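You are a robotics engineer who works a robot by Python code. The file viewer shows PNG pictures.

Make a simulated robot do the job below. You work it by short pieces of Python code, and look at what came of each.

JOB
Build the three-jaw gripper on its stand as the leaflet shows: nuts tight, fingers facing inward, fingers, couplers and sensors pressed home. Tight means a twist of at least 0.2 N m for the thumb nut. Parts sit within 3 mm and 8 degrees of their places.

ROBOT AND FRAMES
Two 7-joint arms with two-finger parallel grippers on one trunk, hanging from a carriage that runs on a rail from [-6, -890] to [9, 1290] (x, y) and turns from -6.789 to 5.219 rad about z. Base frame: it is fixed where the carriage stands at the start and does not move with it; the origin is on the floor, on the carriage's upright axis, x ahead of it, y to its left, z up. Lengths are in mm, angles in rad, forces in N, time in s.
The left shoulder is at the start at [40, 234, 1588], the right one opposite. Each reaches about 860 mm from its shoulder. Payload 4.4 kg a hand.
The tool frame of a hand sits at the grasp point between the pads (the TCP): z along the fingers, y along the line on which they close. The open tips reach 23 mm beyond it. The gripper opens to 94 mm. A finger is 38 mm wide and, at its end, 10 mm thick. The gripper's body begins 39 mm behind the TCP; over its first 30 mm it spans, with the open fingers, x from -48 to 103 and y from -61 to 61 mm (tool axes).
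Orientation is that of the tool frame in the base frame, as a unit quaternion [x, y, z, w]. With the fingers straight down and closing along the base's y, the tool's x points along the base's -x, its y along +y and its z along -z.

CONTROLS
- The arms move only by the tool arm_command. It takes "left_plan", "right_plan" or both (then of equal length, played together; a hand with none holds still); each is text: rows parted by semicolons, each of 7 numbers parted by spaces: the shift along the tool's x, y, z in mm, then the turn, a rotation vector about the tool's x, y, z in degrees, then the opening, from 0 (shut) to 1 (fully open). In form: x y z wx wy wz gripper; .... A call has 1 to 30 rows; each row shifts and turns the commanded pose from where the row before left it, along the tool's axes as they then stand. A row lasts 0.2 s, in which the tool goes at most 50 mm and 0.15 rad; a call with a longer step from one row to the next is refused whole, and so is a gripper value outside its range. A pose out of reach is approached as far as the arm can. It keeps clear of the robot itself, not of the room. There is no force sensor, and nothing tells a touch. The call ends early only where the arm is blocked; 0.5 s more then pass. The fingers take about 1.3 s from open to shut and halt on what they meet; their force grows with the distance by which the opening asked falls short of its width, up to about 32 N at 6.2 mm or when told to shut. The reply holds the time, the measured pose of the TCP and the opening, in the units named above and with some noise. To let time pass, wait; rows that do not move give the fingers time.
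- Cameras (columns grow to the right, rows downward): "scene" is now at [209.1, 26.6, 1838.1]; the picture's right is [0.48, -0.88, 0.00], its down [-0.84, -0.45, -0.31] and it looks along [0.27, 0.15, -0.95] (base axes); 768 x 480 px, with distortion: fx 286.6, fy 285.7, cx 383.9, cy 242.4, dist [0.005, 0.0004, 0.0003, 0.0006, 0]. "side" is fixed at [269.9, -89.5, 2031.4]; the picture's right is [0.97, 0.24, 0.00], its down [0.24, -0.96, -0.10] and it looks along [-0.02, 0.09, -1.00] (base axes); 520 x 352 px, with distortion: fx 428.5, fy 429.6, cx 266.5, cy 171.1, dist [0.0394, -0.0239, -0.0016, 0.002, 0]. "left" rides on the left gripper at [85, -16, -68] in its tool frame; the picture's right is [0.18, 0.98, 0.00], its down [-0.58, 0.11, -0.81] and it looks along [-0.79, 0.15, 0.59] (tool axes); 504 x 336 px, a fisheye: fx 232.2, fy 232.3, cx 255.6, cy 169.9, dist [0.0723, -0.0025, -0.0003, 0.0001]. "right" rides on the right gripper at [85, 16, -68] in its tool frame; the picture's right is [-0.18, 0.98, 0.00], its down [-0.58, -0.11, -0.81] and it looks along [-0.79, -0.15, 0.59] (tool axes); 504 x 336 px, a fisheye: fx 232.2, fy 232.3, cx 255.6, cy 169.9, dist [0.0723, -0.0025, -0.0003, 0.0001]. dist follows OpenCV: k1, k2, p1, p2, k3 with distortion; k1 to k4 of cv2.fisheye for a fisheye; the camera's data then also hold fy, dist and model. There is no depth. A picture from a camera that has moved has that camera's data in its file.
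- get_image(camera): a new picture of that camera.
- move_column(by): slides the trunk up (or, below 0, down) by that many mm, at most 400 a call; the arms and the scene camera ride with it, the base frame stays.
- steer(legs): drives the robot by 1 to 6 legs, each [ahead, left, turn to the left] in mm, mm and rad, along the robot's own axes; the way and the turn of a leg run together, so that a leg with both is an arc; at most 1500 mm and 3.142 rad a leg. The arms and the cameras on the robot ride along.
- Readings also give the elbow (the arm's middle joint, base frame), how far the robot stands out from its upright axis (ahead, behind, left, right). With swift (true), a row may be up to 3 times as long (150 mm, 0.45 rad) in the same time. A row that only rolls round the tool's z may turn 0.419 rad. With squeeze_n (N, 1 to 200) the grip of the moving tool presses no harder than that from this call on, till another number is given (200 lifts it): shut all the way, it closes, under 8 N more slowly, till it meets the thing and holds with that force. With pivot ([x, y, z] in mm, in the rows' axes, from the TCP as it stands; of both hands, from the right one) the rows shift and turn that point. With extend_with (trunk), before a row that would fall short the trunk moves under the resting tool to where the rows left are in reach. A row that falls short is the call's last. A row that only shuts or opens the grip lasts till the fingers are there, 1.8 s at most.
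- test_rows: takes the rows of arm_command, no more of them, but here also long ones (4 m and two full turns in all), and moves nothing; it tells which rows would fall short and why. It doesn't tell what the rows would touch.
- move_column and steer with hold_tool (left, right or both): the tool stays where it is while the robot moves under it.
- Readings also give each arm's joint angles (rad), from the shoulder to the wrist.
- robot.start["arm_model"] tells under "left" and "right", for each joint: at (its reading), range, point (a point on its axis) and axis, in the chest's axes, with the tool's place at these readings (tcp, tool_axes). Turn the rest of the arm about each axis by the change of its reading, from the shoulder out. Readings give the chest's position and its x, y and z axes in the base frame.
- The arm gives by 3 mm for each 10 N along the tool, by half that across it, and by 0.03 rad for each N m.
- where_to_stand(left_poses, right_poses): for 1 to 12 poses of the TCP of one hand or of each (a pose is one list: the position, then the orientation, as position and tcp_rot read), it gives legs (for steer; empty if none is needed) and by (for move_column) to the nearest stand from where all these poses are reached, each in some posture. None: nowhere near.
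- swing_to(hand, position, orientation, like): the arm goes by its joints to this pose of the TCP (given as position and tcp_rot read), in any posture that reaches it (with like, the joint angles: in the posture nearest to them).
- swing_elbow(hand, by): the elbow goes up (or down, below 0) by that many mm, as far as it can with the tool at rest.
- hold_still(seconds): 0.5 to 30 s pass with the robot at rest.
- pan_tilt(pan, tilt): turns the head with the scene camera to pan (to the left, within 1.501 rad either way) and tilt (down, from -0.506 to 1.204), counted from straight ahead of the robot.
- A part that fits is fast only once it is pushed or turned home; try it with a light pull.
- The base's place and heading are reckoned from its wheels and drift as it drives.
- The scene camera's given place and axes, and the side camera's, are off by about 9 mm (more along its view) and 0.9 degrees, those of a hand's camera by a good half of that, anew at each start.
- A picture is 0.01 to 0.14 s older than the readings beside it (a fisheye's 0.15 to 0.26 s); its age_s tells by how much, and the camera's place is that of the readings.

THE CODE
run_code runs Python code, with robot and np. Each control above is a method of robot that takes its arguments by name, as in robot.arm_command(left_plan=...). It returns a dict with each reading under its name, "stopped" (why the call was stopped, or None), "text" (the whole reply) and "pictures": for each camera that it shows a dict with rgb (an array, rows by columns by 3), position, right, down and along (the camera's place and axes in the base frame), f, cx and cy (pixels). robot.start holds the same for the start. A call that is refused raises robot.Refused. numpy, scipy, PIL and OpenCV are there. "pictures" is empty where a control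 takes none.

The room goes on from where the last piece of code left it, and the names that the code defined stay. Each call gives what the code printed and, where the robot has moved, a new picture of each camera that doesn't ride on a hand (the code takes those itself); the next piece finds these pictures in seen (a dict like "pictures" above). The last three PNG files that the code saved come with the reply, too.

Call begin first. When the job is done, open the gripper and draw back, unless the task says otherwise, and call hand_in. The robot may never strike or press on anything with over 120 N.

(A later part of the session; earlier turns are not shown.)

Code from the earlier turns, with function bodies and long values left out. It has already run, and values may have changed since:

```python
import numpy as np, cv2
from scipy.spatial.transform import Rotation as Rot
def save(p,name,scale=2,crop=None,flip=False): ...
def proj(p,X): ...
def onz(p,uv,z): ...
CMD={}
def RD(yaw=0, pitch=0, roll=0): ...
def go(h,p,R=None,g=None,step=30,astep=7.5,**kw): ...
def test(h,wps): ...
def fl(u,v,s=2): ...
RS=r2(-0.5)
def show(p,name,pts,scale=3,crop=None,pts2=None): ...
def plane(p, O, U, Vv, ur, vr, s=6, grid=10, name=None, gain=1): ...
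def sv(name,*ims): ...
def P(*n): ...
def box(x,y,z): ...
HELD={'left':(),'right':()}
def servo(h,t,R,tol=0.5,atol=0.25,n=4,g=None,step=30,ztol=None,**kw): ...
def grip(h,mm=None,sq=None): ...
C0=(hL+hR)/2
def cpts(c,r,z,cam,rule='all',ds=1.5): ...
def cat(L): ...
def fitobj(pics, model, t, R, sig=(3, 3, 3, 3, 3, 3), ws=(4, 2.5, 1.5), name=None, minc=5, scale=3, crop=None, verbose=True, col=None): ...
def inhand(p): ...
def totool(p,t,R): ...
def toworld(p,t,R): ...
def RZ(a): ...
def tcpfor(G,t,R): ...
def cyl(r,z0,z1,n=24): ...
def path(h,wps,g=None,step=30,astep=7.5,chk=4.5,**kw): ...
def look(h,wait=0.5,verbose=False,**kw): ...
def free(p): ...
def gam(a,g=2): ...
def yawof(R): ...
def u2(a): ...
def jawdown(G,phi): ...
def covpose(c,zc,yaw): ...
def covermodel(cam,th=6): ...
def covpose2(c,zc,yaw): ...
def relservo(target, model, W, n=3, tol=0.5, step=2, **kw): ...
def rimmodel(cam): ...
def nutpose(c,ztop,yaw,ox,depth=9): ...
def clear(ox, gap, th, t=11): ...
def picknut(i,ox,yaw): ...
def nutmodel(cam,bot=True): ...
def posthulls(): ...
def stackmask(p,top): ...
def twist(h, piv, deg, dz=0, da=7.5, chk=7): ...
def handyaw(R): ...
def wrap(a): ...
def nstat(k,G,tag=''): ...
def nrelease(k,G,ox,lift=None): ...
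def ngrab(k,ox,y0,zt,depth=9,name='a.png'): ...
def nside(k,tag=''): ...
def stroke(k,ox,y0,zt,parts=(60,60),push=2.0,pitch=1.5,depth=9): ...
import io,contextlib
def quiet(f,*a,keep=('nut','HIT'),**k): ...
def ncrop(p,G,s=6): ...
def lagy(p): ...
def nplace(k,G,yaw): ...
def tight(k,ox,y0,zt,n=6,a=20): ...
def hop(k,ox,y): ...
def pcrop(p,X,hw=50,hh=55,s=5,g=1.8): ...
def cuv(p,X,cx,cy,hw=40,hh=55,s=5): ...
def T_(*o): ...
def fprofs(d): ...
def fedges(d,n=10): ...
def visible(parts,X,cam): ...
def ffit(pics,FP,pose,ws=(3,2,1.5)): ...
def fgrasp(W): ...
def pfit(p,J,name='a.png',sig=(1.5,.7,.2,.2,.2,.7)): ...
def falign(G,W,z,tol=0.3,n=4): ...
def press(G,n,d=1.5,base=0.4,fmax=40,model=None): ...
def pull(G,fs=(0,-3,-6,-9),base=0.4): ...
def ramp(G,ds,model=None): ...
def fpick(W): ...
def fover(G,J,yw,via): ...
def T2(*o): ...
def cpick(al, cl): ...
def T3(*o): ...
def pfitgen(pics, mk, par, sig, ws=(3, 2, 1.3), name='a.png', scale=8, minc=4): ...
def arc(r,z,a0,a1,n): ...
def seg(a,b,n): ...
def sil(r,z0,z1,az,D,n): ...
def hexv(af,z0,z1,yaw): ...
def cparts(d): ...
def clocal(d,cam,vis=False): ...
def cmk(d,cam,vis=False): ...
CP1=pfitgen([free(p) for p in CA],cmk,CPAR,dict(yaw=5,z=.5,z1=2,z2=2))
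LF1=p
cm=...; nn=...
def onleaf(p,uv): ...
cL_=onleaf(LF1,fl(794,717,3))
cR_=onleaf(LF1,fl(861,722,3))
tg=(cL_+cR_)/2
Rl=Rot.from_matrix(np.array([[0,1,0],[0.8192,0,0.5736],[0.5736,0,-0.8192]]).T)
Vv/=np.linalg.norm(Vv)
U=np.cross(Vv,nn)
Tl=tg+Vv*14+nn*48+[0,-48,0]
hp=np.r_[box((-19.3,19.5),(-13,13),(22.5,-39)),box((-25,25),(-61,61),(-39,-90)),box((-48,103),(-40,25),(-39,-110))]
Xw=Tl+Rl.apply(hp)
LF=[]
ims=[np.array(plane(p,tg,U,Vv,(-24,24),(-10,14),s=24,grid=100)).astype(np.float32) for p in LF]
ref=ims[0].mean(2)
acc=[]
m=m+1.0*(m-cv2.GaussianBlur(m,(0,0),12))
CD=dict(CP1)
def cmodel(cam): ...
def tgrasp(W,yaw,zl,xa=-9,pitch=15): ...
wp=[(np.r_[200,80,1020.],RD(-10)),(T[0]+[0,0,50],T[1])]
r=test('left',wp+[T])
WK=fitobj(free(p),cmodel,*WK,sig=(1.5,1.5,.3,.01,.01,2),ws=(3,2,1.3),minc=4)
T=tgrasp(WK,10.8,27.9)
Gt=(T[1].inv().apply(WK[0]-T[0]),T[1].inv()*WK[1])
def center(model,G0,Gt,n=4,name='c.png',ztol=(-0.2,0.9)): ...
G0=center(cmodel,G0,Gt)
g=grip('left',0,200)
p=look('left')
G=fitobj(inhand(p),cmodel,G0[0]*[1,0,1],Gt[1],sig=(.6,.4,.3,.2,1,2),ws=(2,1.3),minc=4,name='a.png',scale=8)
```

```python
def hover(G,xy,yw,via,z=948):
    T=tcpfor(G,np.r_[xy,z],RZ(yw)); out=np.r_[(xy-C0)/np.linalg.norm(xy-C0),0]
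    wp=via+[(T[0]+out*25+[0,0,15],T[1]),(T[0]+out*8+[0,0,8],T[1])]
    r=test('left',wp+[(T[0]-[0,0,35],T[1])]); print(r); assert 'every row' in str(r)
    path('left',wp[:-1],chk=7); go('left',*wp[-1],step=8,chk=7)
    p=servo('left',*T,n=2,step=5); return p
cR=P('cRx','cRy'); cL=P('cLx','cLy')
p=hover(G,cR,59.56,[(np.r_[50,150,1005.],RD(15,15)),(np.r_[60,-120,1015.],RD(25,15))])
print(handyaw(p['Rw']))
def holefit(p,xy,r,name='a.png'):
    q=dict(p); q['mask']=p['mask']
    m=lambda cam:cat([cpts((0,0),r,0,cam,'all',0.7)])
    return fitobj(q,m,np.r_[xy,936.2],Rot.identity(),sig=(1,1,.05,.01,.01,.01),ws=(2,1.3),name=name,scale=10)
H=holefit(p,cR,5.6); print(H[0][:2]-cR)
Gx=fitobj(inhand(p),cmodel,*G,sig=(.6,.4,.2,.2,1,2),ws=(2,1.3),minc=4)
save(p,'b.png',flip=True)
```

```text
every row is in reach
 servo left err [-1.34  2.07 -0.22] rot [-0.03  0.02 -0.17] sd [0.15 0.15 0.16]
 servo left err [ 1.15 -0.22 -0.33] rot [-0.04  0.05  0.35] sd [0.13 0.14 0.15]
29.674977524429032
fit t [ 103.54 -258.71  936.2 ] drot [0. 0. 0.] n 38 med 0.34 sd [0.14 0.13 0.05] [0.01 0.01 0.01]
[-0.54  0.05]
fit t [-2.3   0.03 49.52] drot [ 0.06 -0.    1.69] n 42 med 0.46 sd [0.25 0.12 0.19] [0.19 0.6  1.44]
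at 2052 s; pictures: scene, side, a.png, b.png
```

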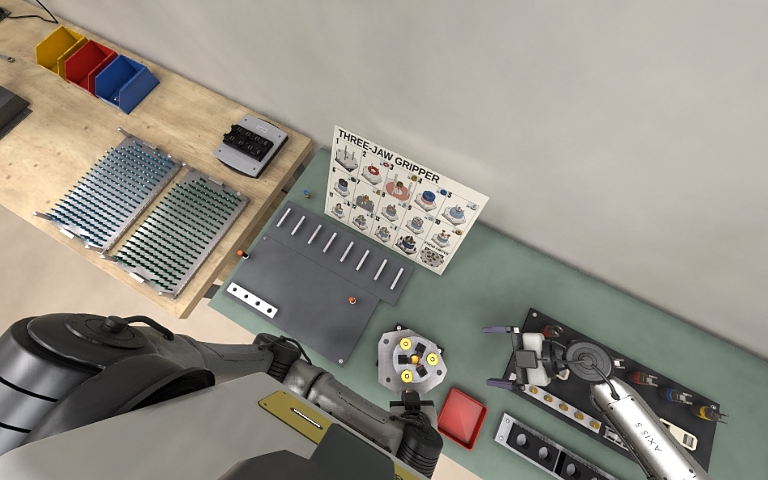

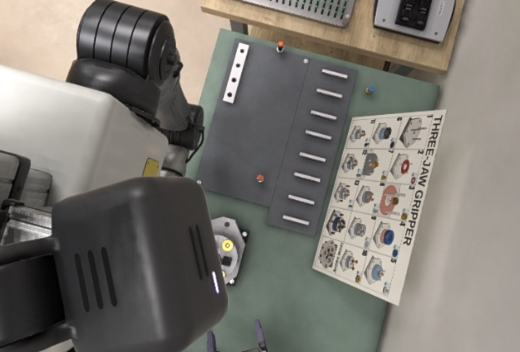

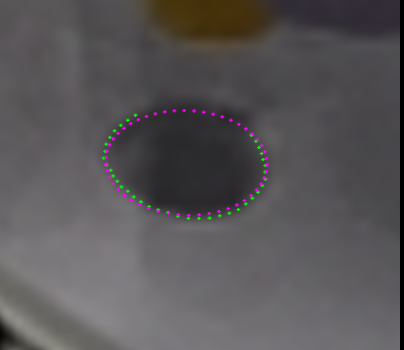

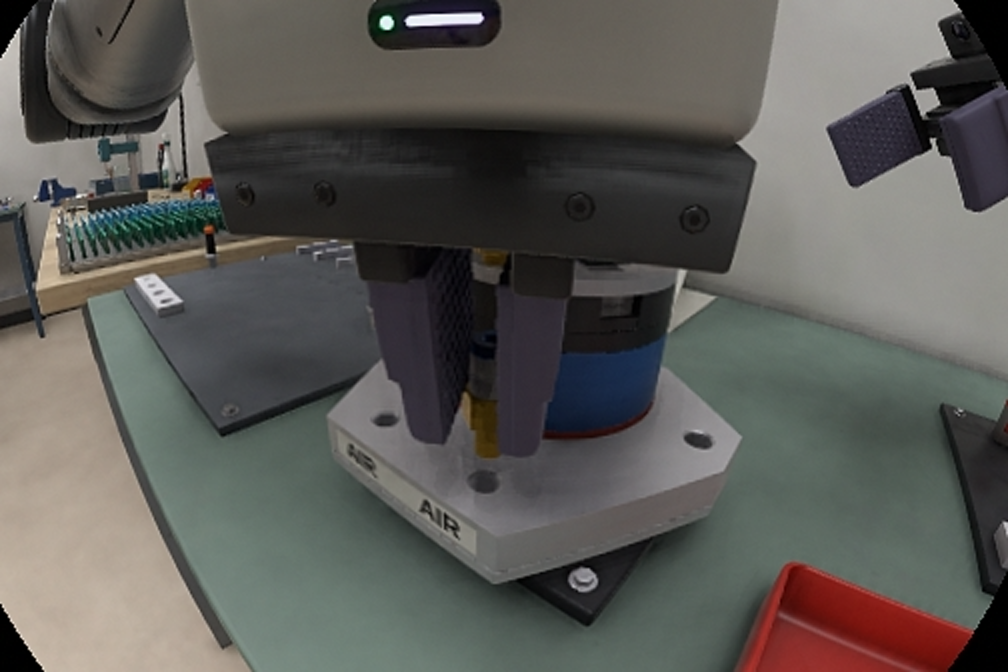

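```python
G=(np.array([-2.1,0.1,49.55]),G[1])
W=(np.r_[103.7,-258.72,936.2],RZ(59.56))
def descend2(G,zs,xy,tolz=1.6,k=0.5):
    p=look('left'); tw=toworld(p,*G)
    for z in zs:
        e=xy-tw[0][:2]; e=e*k if np.linalg.norm(e)>0.3 else e*0
        go('left',CMD['left'][0]+np.r_[e,z-tw[0][2]],step=3,chk=7)
        p=look('left'); tw=toworld(p,*G)
        print('aim',z,'obj',tw[0]-np.r_[xy,0],tw[1].as_euler('xyz',degrees=True),'lag',round(p['t'][2]-CMD['left'][0][2],2))
        if tw[0][2]-z>tolz: print('BLOCKED'); break
    return p
p=falign(G,W,939,n=4)
p=descend2(G,[937,935.2,933,930,927,924.5],W[0][:2])
save(p,'b.png',flip=True)
```

```text
err [ 0.63 -1.44  8.65] rot [-0.04  0.05  0.34]
 err [-0.72  0.39  0.33] rot [-0.06  0.06 -0.2 ]
 err [-0.64  0.5   0.32] rot [-0.05  0.07 -0.2 ]
 err [0.28 0.1  0.1 ] rot [-0.01  0.03  0.31]
aim 937 obj [  0.07   0.47 936.94] [ 0.   -0.   59.75] lag 0.13
aim 935.2 obj [  0.37  -0.51 935.67] [ 0.    0.04 59.89] lag 0.61
aim 933 obj [ -0.09  -0.66 932.69] [-0.03  0.14 59.86] lag 0.32
aim 930 obj [ -0.02  -0.46 930.49] [-0.05  0.09 59.76] lag 0.8
aim 927 obj [  0.45  -0.32 926.23] [ 0.03  0.05 59.83] lag 0.03
aim 924.5 obj [  0.24  -0.45 924.83] [-0.16  0.11 59.93] lag 0.35
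at 2063 s; pictures: scene, side, b.png
```

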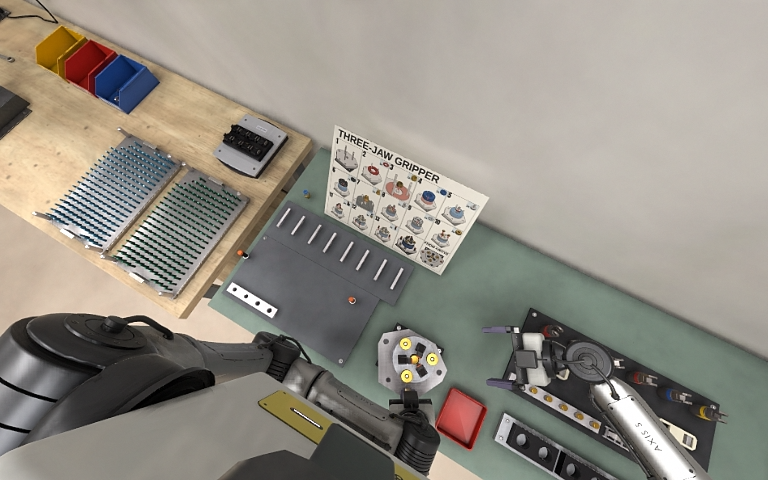

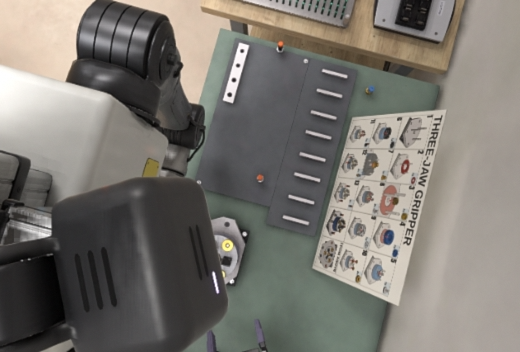

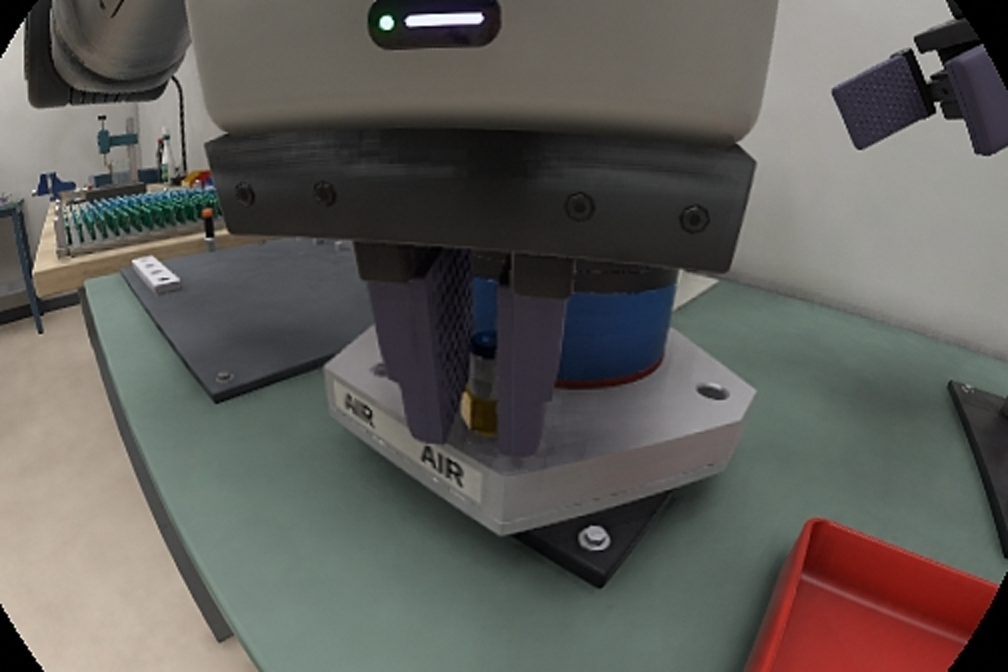

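```python
def ramp2(G,ds,model=None,base=0.3):
    inw=u2(handyaw(CMD['left'][1])); inw=np.r_[inw[:2],0]
    p=look('left'); lag=p['t'][2]-CMD['left'][0][2]
    for d in ds:
        f0=max(0,lag-base); f1=max(0,lag-base-d) if (f0>0.8) else 0
        sh=RS['sh']; RS['sh']=0.13*f1
        go('left',CMD['left'][0]+[0,0,d]+inw*(RS['sh']-sh),step=2,chk=0)
        p=look('left'); tw=toworld(p,*G); s=''; lag=p['t'][2]-CMD['left'][0][2]
        if model:
            Gi=fitobj(inhand(p),model,*G,sig=(.4,.2,1.5,.1,1,.5),ws=(2,1.3),minc=4,verbose=False); s='inhand '+str(Gi[0]-G[0])
        print('cmd %.2f'%(tw[0][2]-lag),'obj',tw[0],tw[1].as_euler('xyz',degrees=True),'lag %.2f'%lag,s)
    return p
RS={'sh':0.}
p=ramp2(G,[-1,-1,-1,-1,-1.5,-1.5,-2,-2,-2,-2],cmodel)
save(p,'b.png',flip=True)
```

```text
cmd 923.49 obj [ 103.4  -259.25  924.18] [-0.25  0.14 59.85] lag 0.69 inhand [ 0.04  0.06 -0.14]
cmd 922.48 obj [ 104.12 -259.36  922.22] [-0.11  0.11 59.8 ] lag -0.26 inhand [-0.01  0.08 -0.17]
cmd 921.48 obj [ 104.09 -259.38  922.29] [-0.16  0.11 59.8 ] lag 0.81 inhand [-0.01  0.06 -0.16]
cmd 920.49 obj [ 104.07 -259.35  922.32] [-0.18  0.08 59.81] lag 1.83 inhand [-0.06  0.05 -0.09]
cmd 918.97 obj [ 103.63 -259.38  922.68] [-0.07  0.12 59.79] lag 3.71 inhand [-0.06  0.04 -0.1 ]
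cmd 917.53 obj [ 104.29 -259.27  922.19] [-0.26 -0.06 59.78] lag 4.65 inhand [-0.02  0.04 -0.05]
cmd 915.55 obj [ 104.2  -259.54  922.38] [-0.33 -0.1  59.98] lag 6.83 inhand [ 0.01  0.06 -0.14]
cmd 913.58 obj [ 103.84 -259.73  921.58] [-0.4  -0.16 59.88] lag 8.00 inhand [-0.11  0.06 -1.52]
cmd 911.60 obj [ 103.9  -259.7   921.36] [-0.42 -0.24 59.92] lag 9.76 inhand [-0.17  0.02 -1.61]
cmd 909.69 obj [ 104.43 -259.19  920.81] [-0.51 -0.61 60.03] lag 11.12 inhand [-0.13  0.08 -1.79]
at 2073 s; pictures: scene, side, b.png
```

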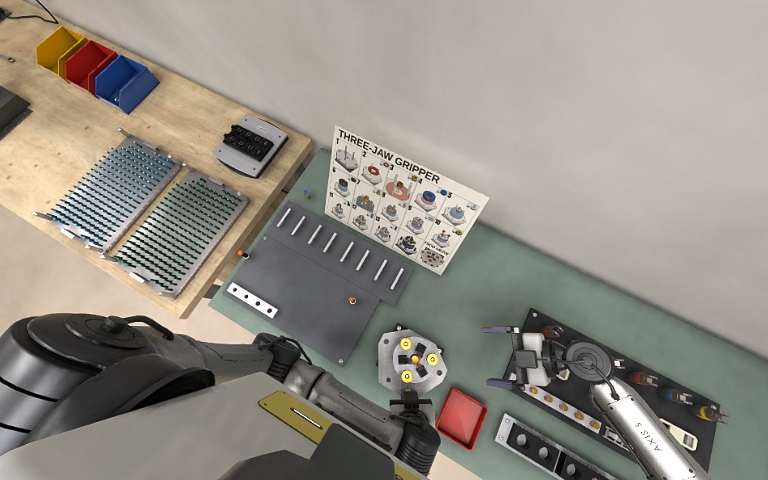

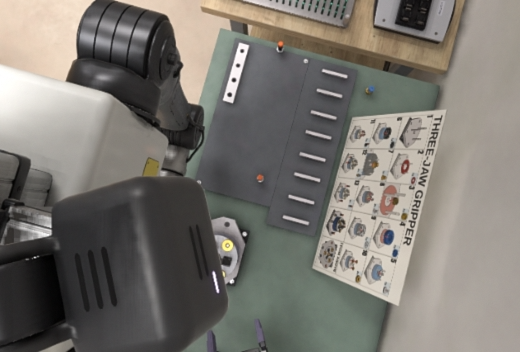

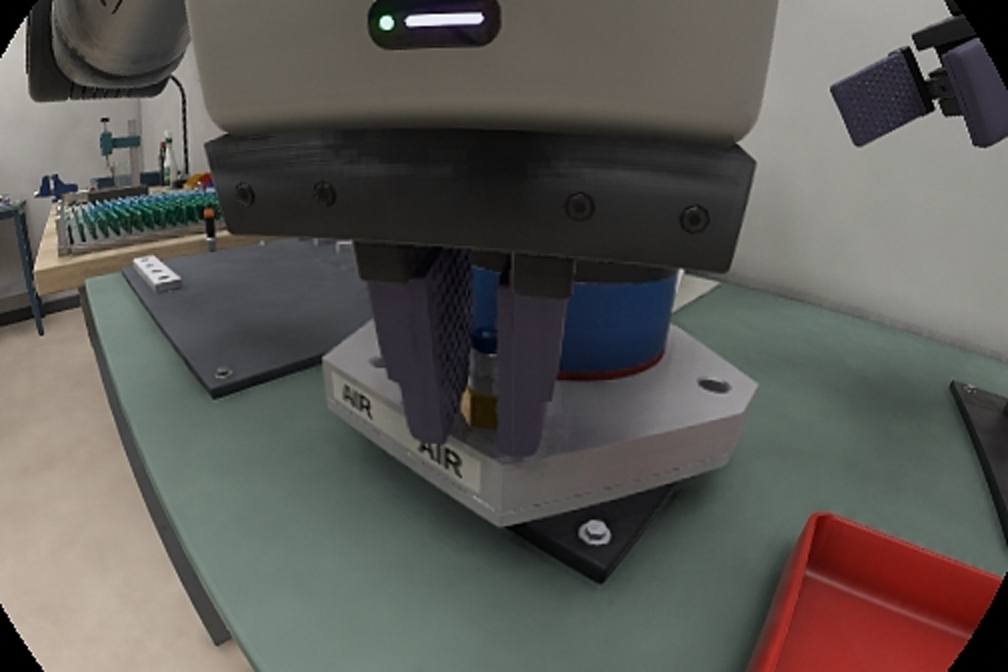

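```python
G=(G[0]+G[1].apply([0,0,1.6]),G[1])
p=ramp2(G,[6,4.3,0.9,0.7,0.7,0.6,0.5],cmodel)
```

```text
cmd 917.22 obj [ 104.07 -259.46  922.62] [-0.48 -0.3  59.89] lag 5.40 inhand [ 0.06  0.12 -0.07]
cmd 921.43 obj [ 103.96 -259.5   922.57] [-0.26 -0.03 59.85] lag 1.14 inhand [ 0.08  0.11 -0.13]
cmd 922.32 obj [ 103.93 -259.5   922.57] [-0.24 -0.03 59.83] lag 0.25 inhand [ 0.06  0.11 -0.15]
cmd 923.01 obj [ 104.09 -259.33  922.39] [-0.21  0.   59.82] lag -0.63 inhand [ 0.03  0.1  -0.09]
cmd 923.70 obj [ 104.07 -259.34  922.37] [-0.2   0.05 59.78] lag -1.33 inhand [ 0.06  0.1  -0.14]
cmd 924.30 obj [ 104.07 -259.37  922.37] [-0.18  0.07 59.77] lag -1.93 inhand [ 0.01  0.1  -0.06]
cmd 924.80 obj [ 103.35 -259.08  924.81] [-0.14  0.02 59.81] lag 0.01 inhand [ 0.18  0.08 -0.01]
at 2081 s; pictures: scene, side
```

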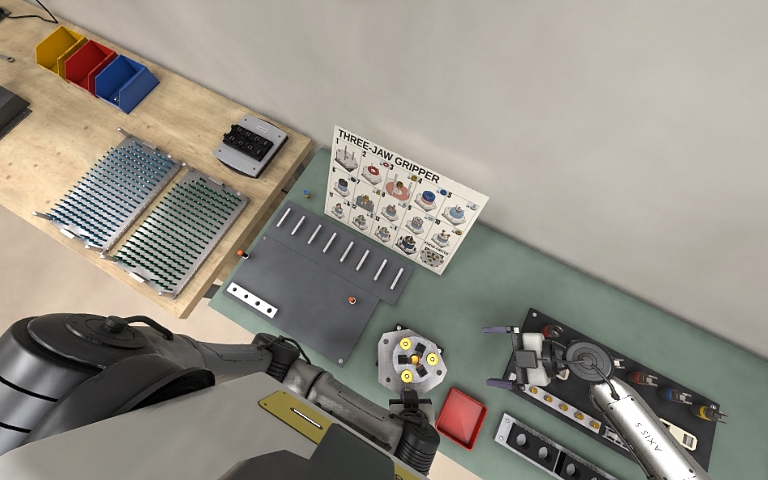

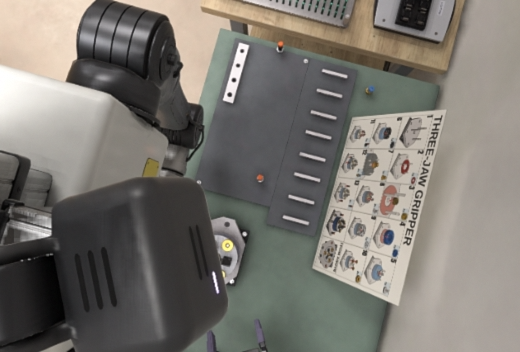

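```python
def seat(G,model,fm=11.,pullto=-1.25):
    # press until the lag is fm mm, unload, then pull lightly; stops at once if the part rises
    p=look('left'); RS['sh']=0.
    for i in range(14):
        lag=p['t'][2]-CMD['left'][0][2]
        if lag>fm-0.5: break
        p=ramp2(G,[-(1.5 if lag<1.5 else min(3,fm-lag))],model)
    lag=p['t'][2]-CMD['left'][0][2]
    p=ramp2(G,[lag-4],None); lag=p['t'][2]-CMD['left'][0][2]
    p=ramp2(G,[lag-0.6],model); z0=toworld(p,*G)[0][2]; ok=False
    for i in range(6):
        lag=p['t'][2]-CMD['left'][0][2]
        if lag<pullto+0.15: ok=True; break
        p=ramp2(G,[min(0.7,lag-pullto)],None)
        if toworld(p,*G)[0][2]>z0+0.9: break
    print('HOLDS' if ok else 'LOOSE'); return ok,p
W=(np.r_[103.95,-259.2,936.2],W[1])
p=descend2(G,[928,931.5,928,924.5],W[0][:2],tolz=2)
ok,p=seat(G,cmodel)
```

```text
aim 928 obj [ -0.69   0.04 926.77] [-0.12  0.21 59.89] lag -1.24
aim 931.5 obj [ -0.44   0.28 931.75] [-0.22  0.31 59.7 ] lag -0.97
aim 928 obj [ -0.23   0.16 929.01] [-0.15  0.3  59.74] lag 0.04
aim 924.5 obj [ -0.41   0.21 924.44] [-0.09  0.3  59.77] lag -0.01
cmd 922.96 obj [ 103.94 -259.23  922.33] [ 0.01  0.19 59.74] lag -0.63 inhand [ 0.    0.08 -0.13]
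cmd 921.47 obj [ 103.82 -259.22  922.42] [ 0.03  0.13 59.75] lag 0.94 inhand [-0.03  0.08 -0.07]
cmd 920.03 obj [ 104.43 -259.06  921.96] [-0.19 -0.01 59.82] lag 1.93 inhand [ 0.01  0.09 -0.12]
cmd 917.03 obj [ 104.33 -259.1   922.05] [-0.19 -0.02 59.86] lag 5.02 inhand [-0.03  0.07 -0.09]
cmd 914.06 obj [ 103.99 -259.47  922.49] [-0.24 -0.09 59.88] lag 8.44 inhand [ 0.04  0.11 -0.12]
cmd 911.55 obj [ 104.35 -259.43  922.34] [-0.47 -0.2  59.95] lag 10.80 inhand [ 0.02  0.12 -0.15]
cmd 918.32 obj [ 104.35 -259.32  922.25] [-0.43 -0.11 59.86] lag 3.93 
cmd 921.60 obj [ 104.04 -259.59  922.49] [-0.37  0.04 59.82] lag 0.89 inhand [ 0.01  0.11 -0.13]
cmd 922.30 obj [ 104.07 -259.58  922.45] [-0.37  0.06 59.78] lag 0.15 
cmd 922.98 obj [ 104.13 -259.22  922.23] [-0.24  0.06 59.7 ] lag -0.75 
cmd 923.47 obj [ 104.06 -259.28  922.27] [-0.22  0.09 59.66] lag -1.20 
HOLDS
at 2103 s; pictures: scene, side
```

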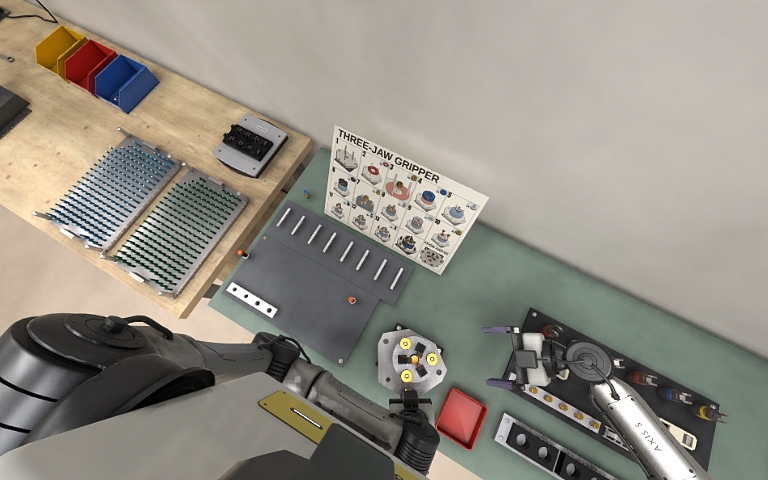

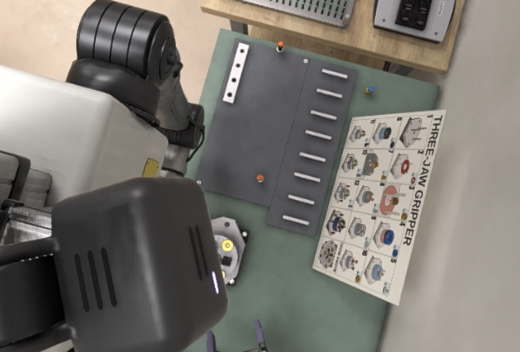

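```python
def slidetest(G,model,sq=4,up=5,name='a.png'):
    p=look('left'); lag=p['t'][2]-CMD['left'][0][2]
    go('left',CMD['left'][0]+[0,0,lag-0.3],step=2,chk=0)
    grip('left',0,sq)
    p0=look('left'); W0=toworld(p0,*G)
    go('left',CMD['left'][0]+[0,0,up],step=1,chk=0)
    p=look('left'); dz=p['t'][2]-p0['t'][2]; print('hand rose %.2f'%dz,'gap',p['gap'])
    out=[]; ims=[]
    for lab,Gq in (('stayed',totool(p,*W0)),('rose',G)):
        X,T=model(Gq[1].inv().apply(inhand(p)['position']-Gq[0])); u=proj(inhand(p),Gq[0]+Gq[1].apply(X))
        if not ims: c=(int(u[:,0].min())-12,int(u[:,1].min())-18,int(u[:,0].max())+12,int(u[:,1].max())+10)
        q=dict(inhand(p)); q['rgb']=gam(p['rgb'],1.6); ims.append(show(q,None,u[:0],6,c,u))
    q=dict(inhand(p0)); q['rgb']=gam(p0['rgb'],1.6); ims=[show(q,None,u[:0],6,c,u)]+ims
    sv(name,*ims); return p
p=slidetest(G,cmodel)
```

```text
gap 13.7
hand rose 2.54 gap 13.6
at 2108 s; pictures: scene, side, a.png
```

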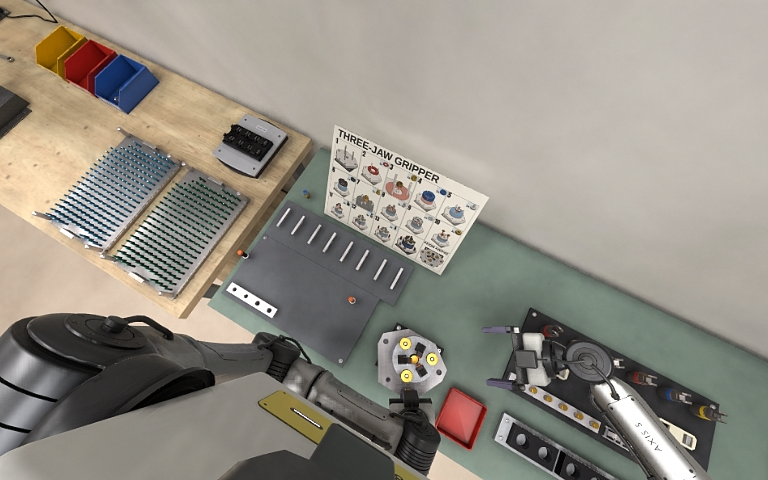

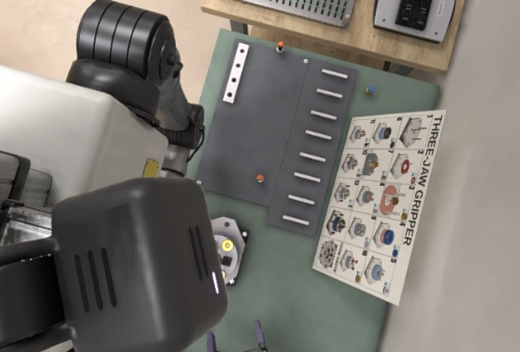

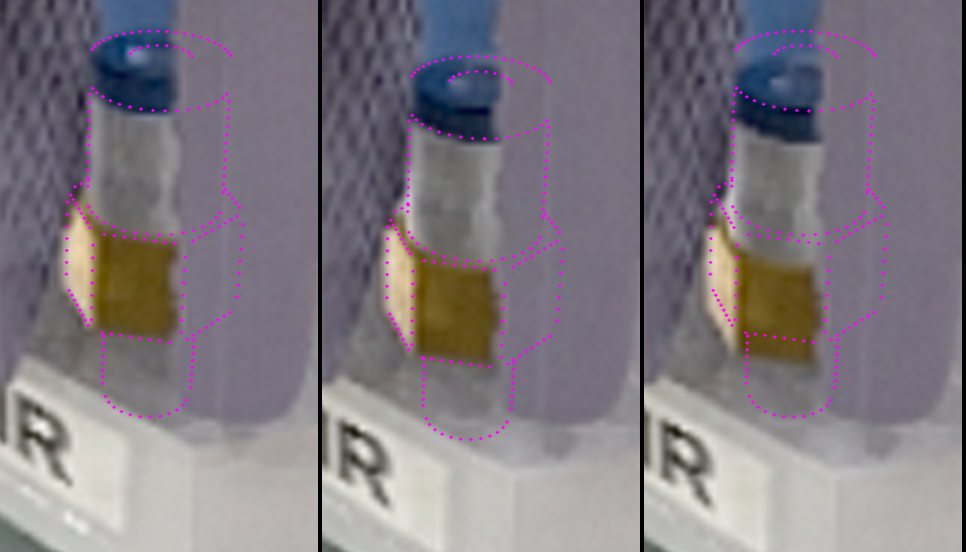

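```python
grip('left',30,200); HELD['left']=()
out=np.r_[(cR-C0)/np.linalg.norm(cR-C0),0]
go('left',CMD['left'][0]+out*6+[0,0,30],step=6,chk=7)
p=look('left'); KR=fitobj(free(p),cmodel,np.r_[cR,922.2],RZ(59.56),sig=(1,1,1,1,1,3),ws=(2,1.3),minc=4); save(p,'c.png',flip=True)
go('left',CMD['left'][0]+out*20+[0,0,15],step=10,chk=7)
print('plane dist at coupler 2',(np.r_[474,293,900]-cm)@nn)
wp=[(np.r_[60,-100,1020.],RD(20,10)),(np.r_[200,100,1030.],RD(0,10)),(np.r_[420,295,975.],RD(0,15))]
r=test('left',wp); print(r); assert 'every row' in str(r)
path('left',wp,g=40/94,chk=7)
p=look('left'); CB=[p]; print(p['t'],p.get('sd')); save(p,'b.png',flip=True)
```

```text
gap 29.5
fit t [ 104.23 -258.88  922.51] drot [ 0.58 -0.78 -0.07] n 156 med 0.24 sd [0.36 0.29 0.42] [0.41 0.44 0.88]
plane dist at coupler 2 -23.182240952795357
every row is in reach
[418.7  294.04 973.73] None
at 2118 s; pictures: scene, side, c.png, b.png
```

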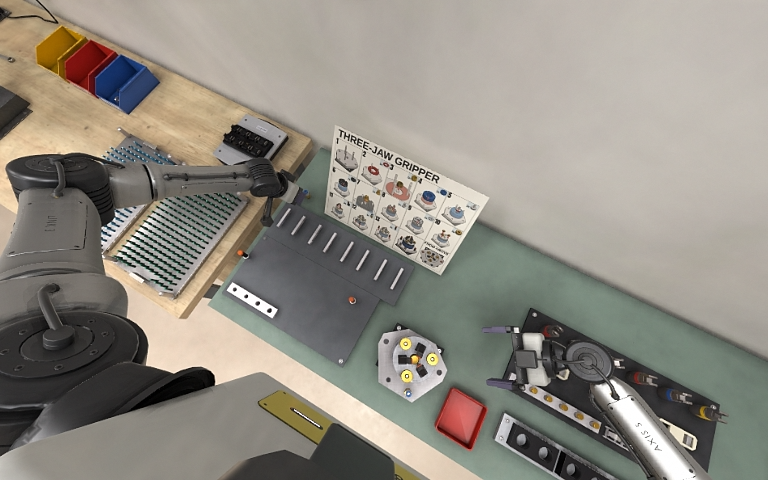

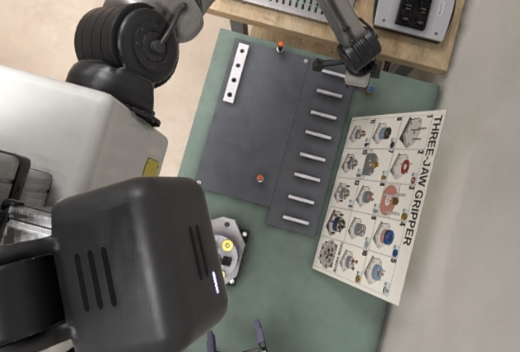

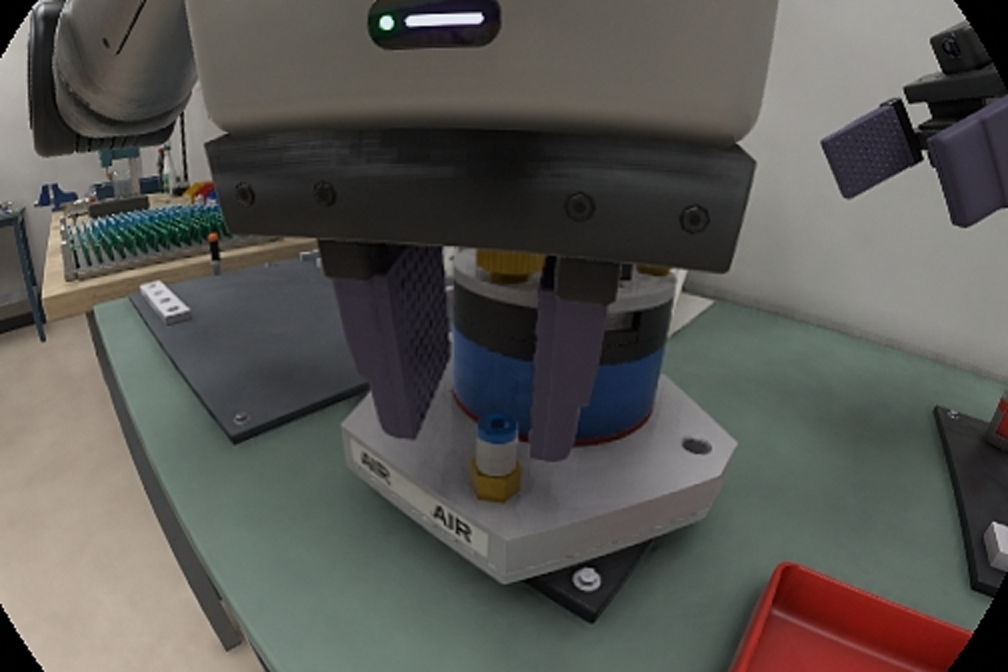

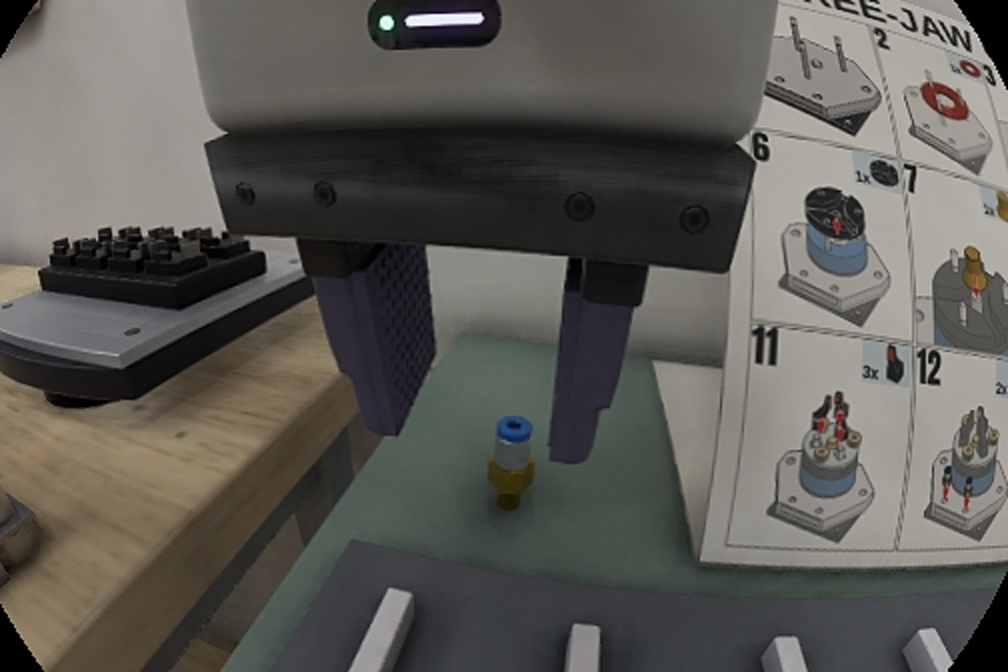

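```python
a=onz(p,fl(514,425),922); print(a)
go('left',np.r_[a[:2]-[22,0],966],RD(0,15),step=10,chk=7)
p=look('left'); CB.append(p); print(p['t'],p.get('sd'))
a=onz(p,proj(p,a[None])[0],922)
best=[]
for yw in range(0,60,10):
    s=io.StringIO()
    with contextlib.redirect_stdout(s): Wk=fitobj(free(p),cmodel,np.r_[a[:2],880.2],RZ(yw),sig=(3,3,.3,.01,.01,8),ws=(4,2.5,1.3),minc=4)
    print(yw,round(yawof(Wk[1])%60,1),s.getvalue().strip()[:100])
sv('a.png',pcrop(p,np.r_[a[:2],901],30,45,8),pcrop(CB[0],np.r_[a[:2],901],30,45,8))
```

```text
[460.3  288.83 922.  ]
[437.58 288.54 965.92] None
0 41.7 fit t [458.99 289.   880.23] drot [  0.    -0.   -18.34] n 166 med 0.21 sd [0.28 0.07 0.23] [0.01 0.
10 32.2 fit t [458.95 289.07 880.29] drot [ 0.   -0.   22.23] n 168 med 0.21 sd [0.29 0.07 0.23] [0.01 0.01 
20 34.4 fit t [459.11 289.06 880.18] drot [ 0.   -0.   14.37] n 166 med 0.20 sd [0.28 0.07 0.23] [0.01 0.01 
30 36.4 fit t [459.14 289.05 880.16] drot [ 0.   -0.    6.42] n 165 med 0.21 sd [0.28 0.07 0.22] [0.01 0.01 
40 38.8 fit t [459.12 289.03 880.15] drot [ 0.   -0.   -1.19] n 167 med 0.20 sd [0.28 0.07 0.23] [0.01 0.01 
50 40.4 fit t [459.1  289.03 880.17] drot [ 0.   -0.   -9.64] n 167 med 0.20 sd [0.28 0.07 0.23] [0.01 0.01
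at 2120 s; pictures: scene, side, a.png
```

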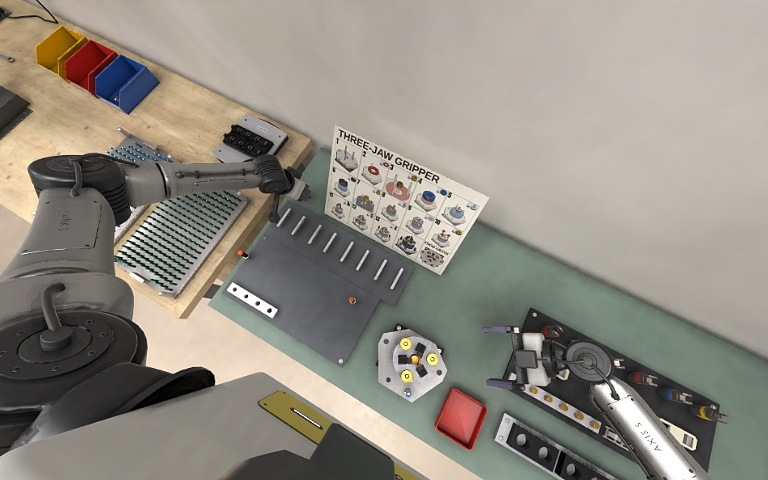

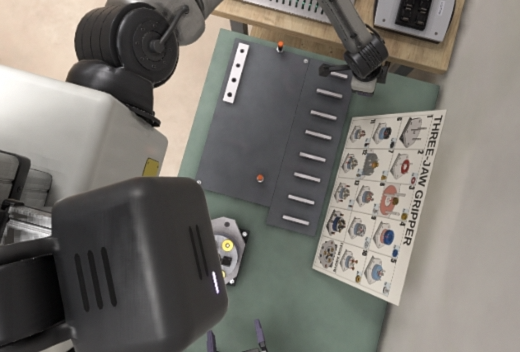

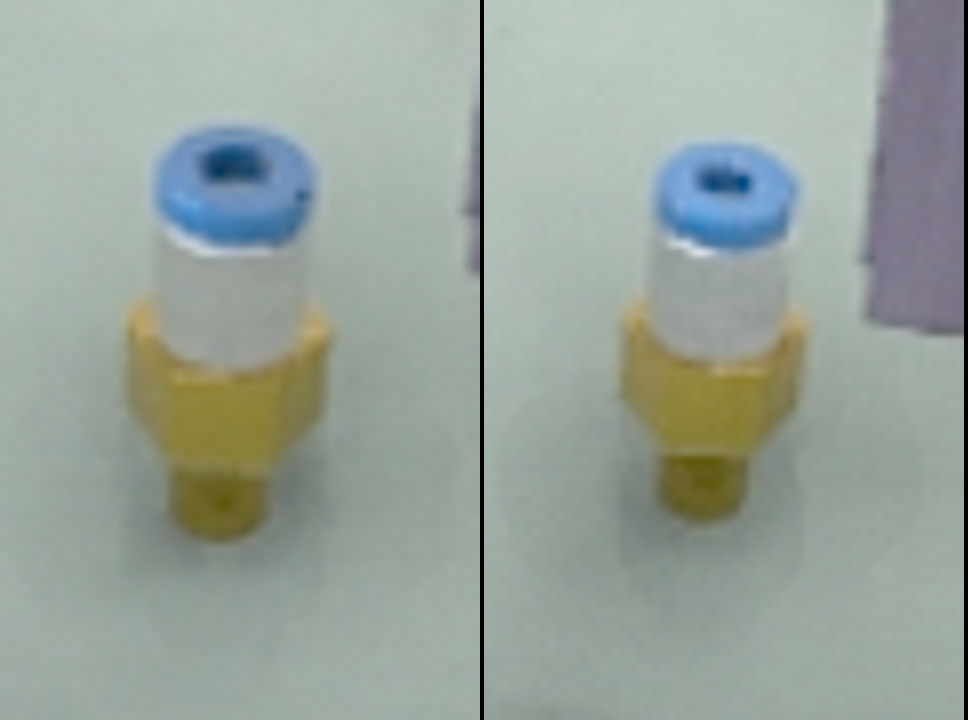

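```python
WK=(np.r_[459.1,289.04,880.2],RZ(37.5))
T=tgrasp(WK,7.5,27.9)
Xw=T[0]+T[1].apply(np.r_[box((-25,25),(-52,52),(-39,-90)),box((-48,0),(-25,25),(-39,-110))]); print(np.round(np.c_[Xw,(Xw-cm)@nn]))
r=test('left',[(T[0]+[0,0,28],T[1]),T]); print(r); assert 'every row' in str(r)
p=servo('left',T[0]+[0,0,28],T[1],n=1,step=8)
WK=fitobj(free(p),cmodel,*WK,sig=(2,2,.3,.01,.01,3),ws=(3,2,1.3),minc=4)
T=tgrasp(WK,yawof(WK[1])-30,27.9)
p=servo('left',*T,n=1,step=5)
G0=fitobj(inhand(p),cmodel,*totool(p,*WK),sig=(1.5,1.5,1.2,.2,.2,.2),ws=(3,2,1.3),minc=4,name='a.png',scale=8)
Gt=(T[1].inv().apply(WK[0]-T[0]),T[1].inv()*WK[1]); print(Gt[0])
G0=center(cmodel,G0,Gt,n=5)
print(G0[0]-Gt[0])
assert abs(G0[0][1])<0.7 and G0[0][2]>Gt[0][2]-0.3
grip('left',22,200); grip('left',0,6); g=grip('left',0,200)
assert 11<g<15
go('left',CMD['left'][0]+[0,0,35],step=8)
p=look('left')
G=fitobj(inhand(p),cmodel,G0[0]*[1,0,1],Gt[1],sig=(.6,.4,.3,.2,1,2),ws=(2,1.3),minc=4,name='a.png',scale=8)
HELD['left']=(G[0]+G[1].apply(cyl(9.5,0,42)),)
```

```text
[[ 465.  237.  972.   19.]
 [ 452.  236. 1021.   56.]
 [ 452.  341.  972.   33.]
 [ 439.  339. 1021.   70.]
 [ 418.  231.  959.   54.]
 [ 404.  229. 1008.   90.]
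 [ 404.  334.  959.   68.]
 [ 391.  333. 1008.  104.]
 [ 484.  267.  978.    7.]
 [ 466.  265. 1046.   58.]
 [ 477.  317.  978.   14.]
 [ 459.  314. 1046.   65.]
 [ 438.  261.  965.   40.]
 [ 420.  259. 1034.   91.]
 [ 431.  311.  965.   47.]
 [ 413.  308. 1034.   98.]]
every row is in reach
 servo left err [-0.63  0.3  -0.65] rot [-0.22 -0.1   0.42] sd [0.6  0.4  0.48]
fit t [459.3  289.53 880.16] drot [-0.   -0.    0.64] n 182 med 0.23 sd [0.26 0.1  0.21] [0.01 0.01 0.8 ]
 servo left err [-2.01  0.62 -0.11] rot [-0.16 -0.16  0.26] sd [0.6  0.45 0.43]
fit t [-3.49 -1.3  49.34] drot [ 0.04 -0.09  0.01] n 189 med 0.34 sd [0.28 0.1  0.27] [0.16 0.19 0.19]
[-1.78  0.   49.35]
fit t [-1.45  0.52 49.82] drot [ 0.03 -0.13  0.02] n 189 med 0.37 sd [0.24 0.09 0.24] [0.15 0.18 0.19]
fit t [-1.61  0.41 49.74] drot [ 0.   -0.08  0.02] n 186 med 0.32 sd [0.24 0.09 0.24] [0.15 0.18 0.19]
fit t [-2.17 -0.57 50.12] drot [ 0.   -0.04  0.01] n 180 med 0.38 sd [0.25 0.1  0.25] [0.16 0.18 0.2 ]
fit t [-1.71  0.42 49.79] drot [ 0.02 -0.06  0.02] n 184 med 0.34 sd [0.25 0.09 0.25] [0.15 0.19 0.19]
fit t [-1.64  0.33 49.7 ] drot [-0.03 -0.03  0.03] n 187 med 0.36 sd [0.25 0.09 0.24] [0.15 0.18 0.19]
[0.14 0.33 0.35]
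gap 21.8
gap 13.4
gap 12.8
fit t [-1.54 -0.07 49.68] drot [ 0.09 -0.47  0.86] n 44 med 0.26 sd [0.26 0.12 0.27] [0.19 0.53 1.29]
at 2134 s; pictures: scene, side, c.png, a.png
```

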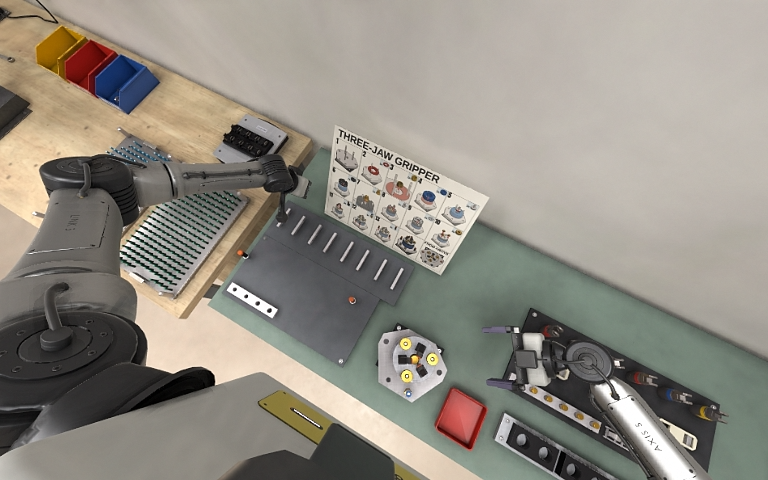

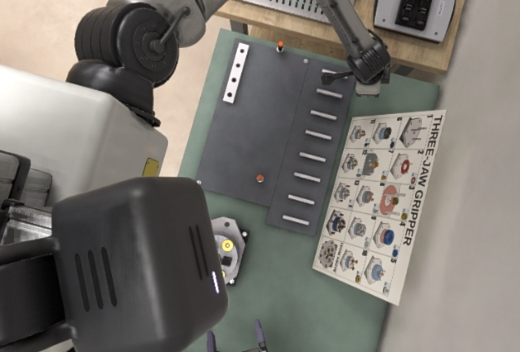

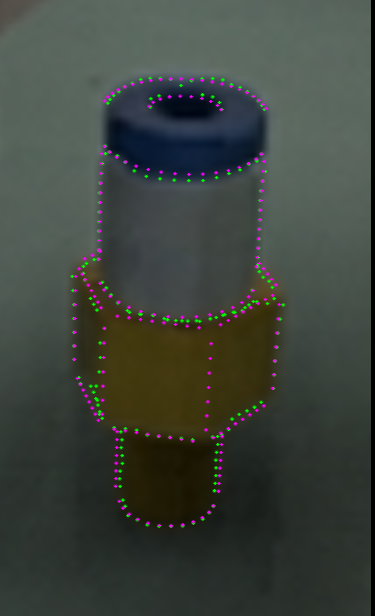

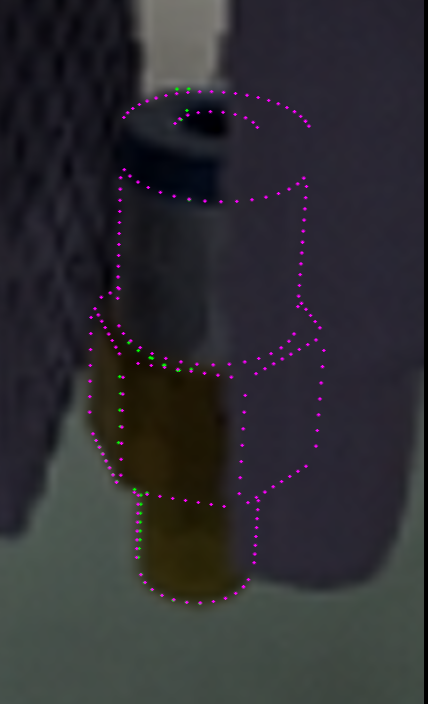

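```python
G=(np.array([-1.6,0.05,49.68]),Gt[1])
p=hover(G,cL,-0.44,[(np.r_[380,290,1005.],RD(5,15)),(np.r_[200,120,1020.],RD(-15,15)),(np.r_[70,-100,1015.],RD(-30,15))])
print(handyaw(p['Rw']))
H=holefit(p,cL,5.6); print(H[0][:2]-cL)
Gx=fitobj(inhand(p),cmodel,*G,sig=(.6,.4,.2,.2,1,2),ws=(2,1.3),minc=4)
save(p,'b.png',flip=True)
```

```text
every row is in reach
 servo left err [-0.98 -0.4   0.72] rot [-0.05  0.26  0.01] sd [0.12 0.12 0.14]
 servo left err [-0.25 -0.01 -0.5 ] rot [ 0.2  -0.18  0.01] sd [0.12 0.12 0.14]
-30.500954346421054
fit t [ 104.33 -202.54  936.2 ] drot [ 0. -0.  0.] n 33 med 0.13 sd [0.14 0.13 0.05] [0.01 0.01 0.01]
[-0.23  0.26]
fit t [-1.5  -0.02 49.71] drot [ 0.08 -0.87  1.06] n 49 med 0.33 sd [0.22 0.12 0.19] [0.19 0.51 1.37]
at 2143 s; pictures: scene, side, a.png, b.png
```

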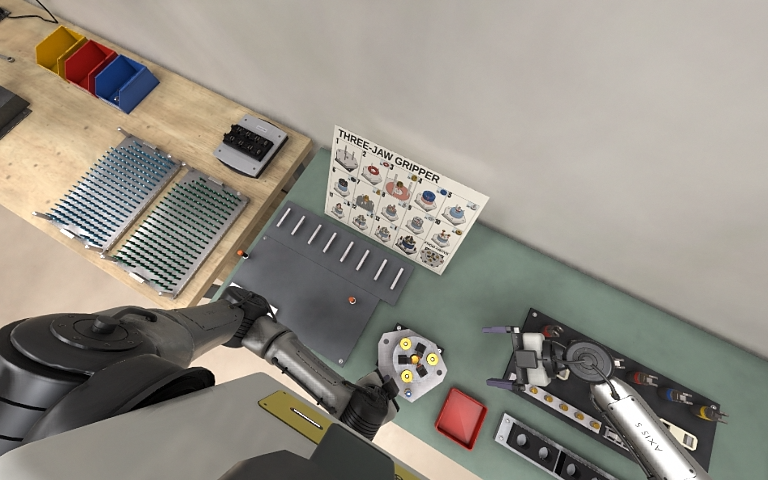

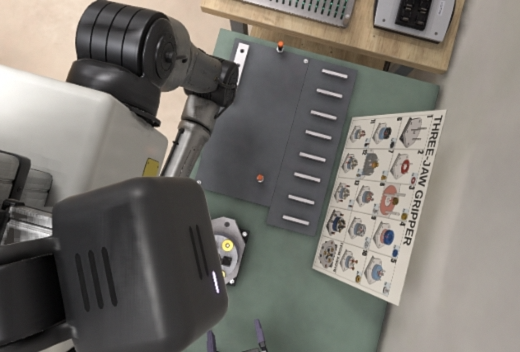

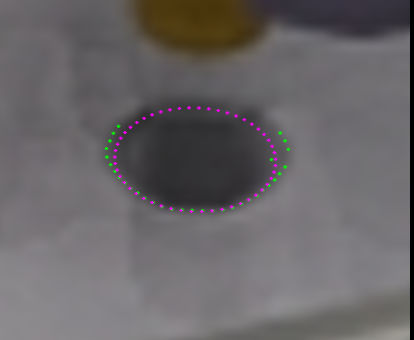

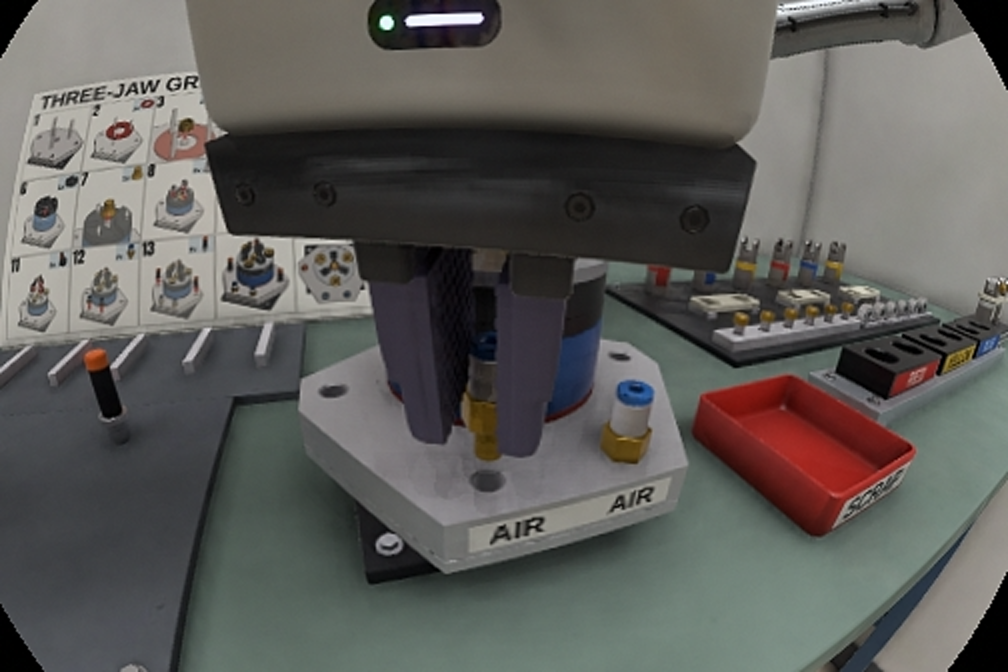

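```python
def pressin(G,model,fm=11.):
    p=look('left'); RS['sh']=0.
    for i in range(14):
        lag=p['t'][2]-CMD['left'][0][2]
        if lag>fm-0.5: break
        p=ramp2(G,[-(1.5 if lag<1.5 else min(3,fm-lag))],model)
    lag=p['t'][2]-CMD['left'][0][2]
    p=ramp2(G,[lag-4],None); lag=p['t'][2]-CMD['left'][0][2]
    p=ramp2(G,[lag-0.8],model)
    Gi=fitobj(inhand(p),model,*G,sig=(.4,.2,1.5,.1,1,.5),ws=(3,2,1.3),minc=4)
    return Gi,p
W=(np.r_[(H[0][:2]*2+cL)/3,936.2],RZ(-0.44))
p=falign(G,W,939,n=4)
p=descend2(G,[937,935.2,933,930,927,924.5],W[0][:2])
assert toworld(p,*G)[0][2]<926
Gi,p=pressin(G,cmodel)
print(toworld(p,*Gi)[0])
save(p,'b.png',flip=True)
```

```text
err [ 0.01 -0.03  8.51] rot [ 0.2  -0.17  0.02]
 err [ 0.15 -0.53  0.31] rot [-0.3  -0.46  0.08]
 err [0.48 0.93 0.05] rot [-0.02  0.26  0.12]
 err [-0.06 -0.38  0.07] rot [ 0.17 -0.13  0.01]
aim 937 obj [ -0.86  -0.96 937.3 ] [ 0.15 -0.16 -0.39] lag 0.11
aim 935.2 obj [ -0.22   0.42 934.99] [ 0.18 -0.19 -0.38] lag -0.1
aim 933 obj [  0.22  -0.34 933.05] [ 0.13 -0.16 -0.43] lag -0.05
aim 930 obj [  0.2   -0.52 929.83] [ 0.17 -0.11 -0.36] lag -0.2
aim 927 obj [ -0.02  -0.08 927.63] [ 0.2  -0.08 -0.44] lag 0.44
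aim 924.5 obj [ -0.1   -0.2  924.88] [ 0.28 -0.06 -0.42] lag 0.84
cmd 922.61 obj [ 104.69 -202.79  922.39] [-0.04 -0.17 -0.5 ] lag -0.21 inhand [ 0.06  0.12 -0.19]
cmd 921.11 obj [ 104.64 -202.72  922.5 ] [ 0.03 -0.24 -0.45] lag 1.38 inhand [ 0.03  0.12 -0.07]
cmd 919.61 obj [ 104.68 -202.77  922.42] [-0.04 -0.2  -0.48] lag 2.81 inhand [ 0.07  0.12 -0.22]
cmd 916.63 obj [ 104.65 -202.8   922.48] [-0.   -0.3  -0.34] lag 5.85 inhand [0.08 0.12 0.03]
cmd 913.73 obj [ 104.99 -203.11  921.36] [-0.26 -0.59 -0.32] lag 7.64 inhand [ 0.12  0.14 -0.16]
cmd 910.78 obj [ 105.05 -203.17  921.32] [-0.43 -0.74 -0.33] lag 10.54 inhand [ 0.08  0.15 -0.01]
cmd 917.25 obj [ 104.92 -203.03  921.4 ] [-0.17 -0.56 -0.31] lag 4.15 
cmd 920.53 obj [ 104.95 -202.98  921.29] [-0.01 -0.34 -0.33] lag 0.76 inhand [-0.01  0.07  0.18]
fit t [-1.61  0.12 49.85] drot [ 0.   -0.27  0.14] n 28 med 0.30 sd [0.33 0.14 0.45] [0.1  0.7  0.48]
[ 105.03 -202.94  921.13]
at 2167 s; pictures: scene, side, b.png
```

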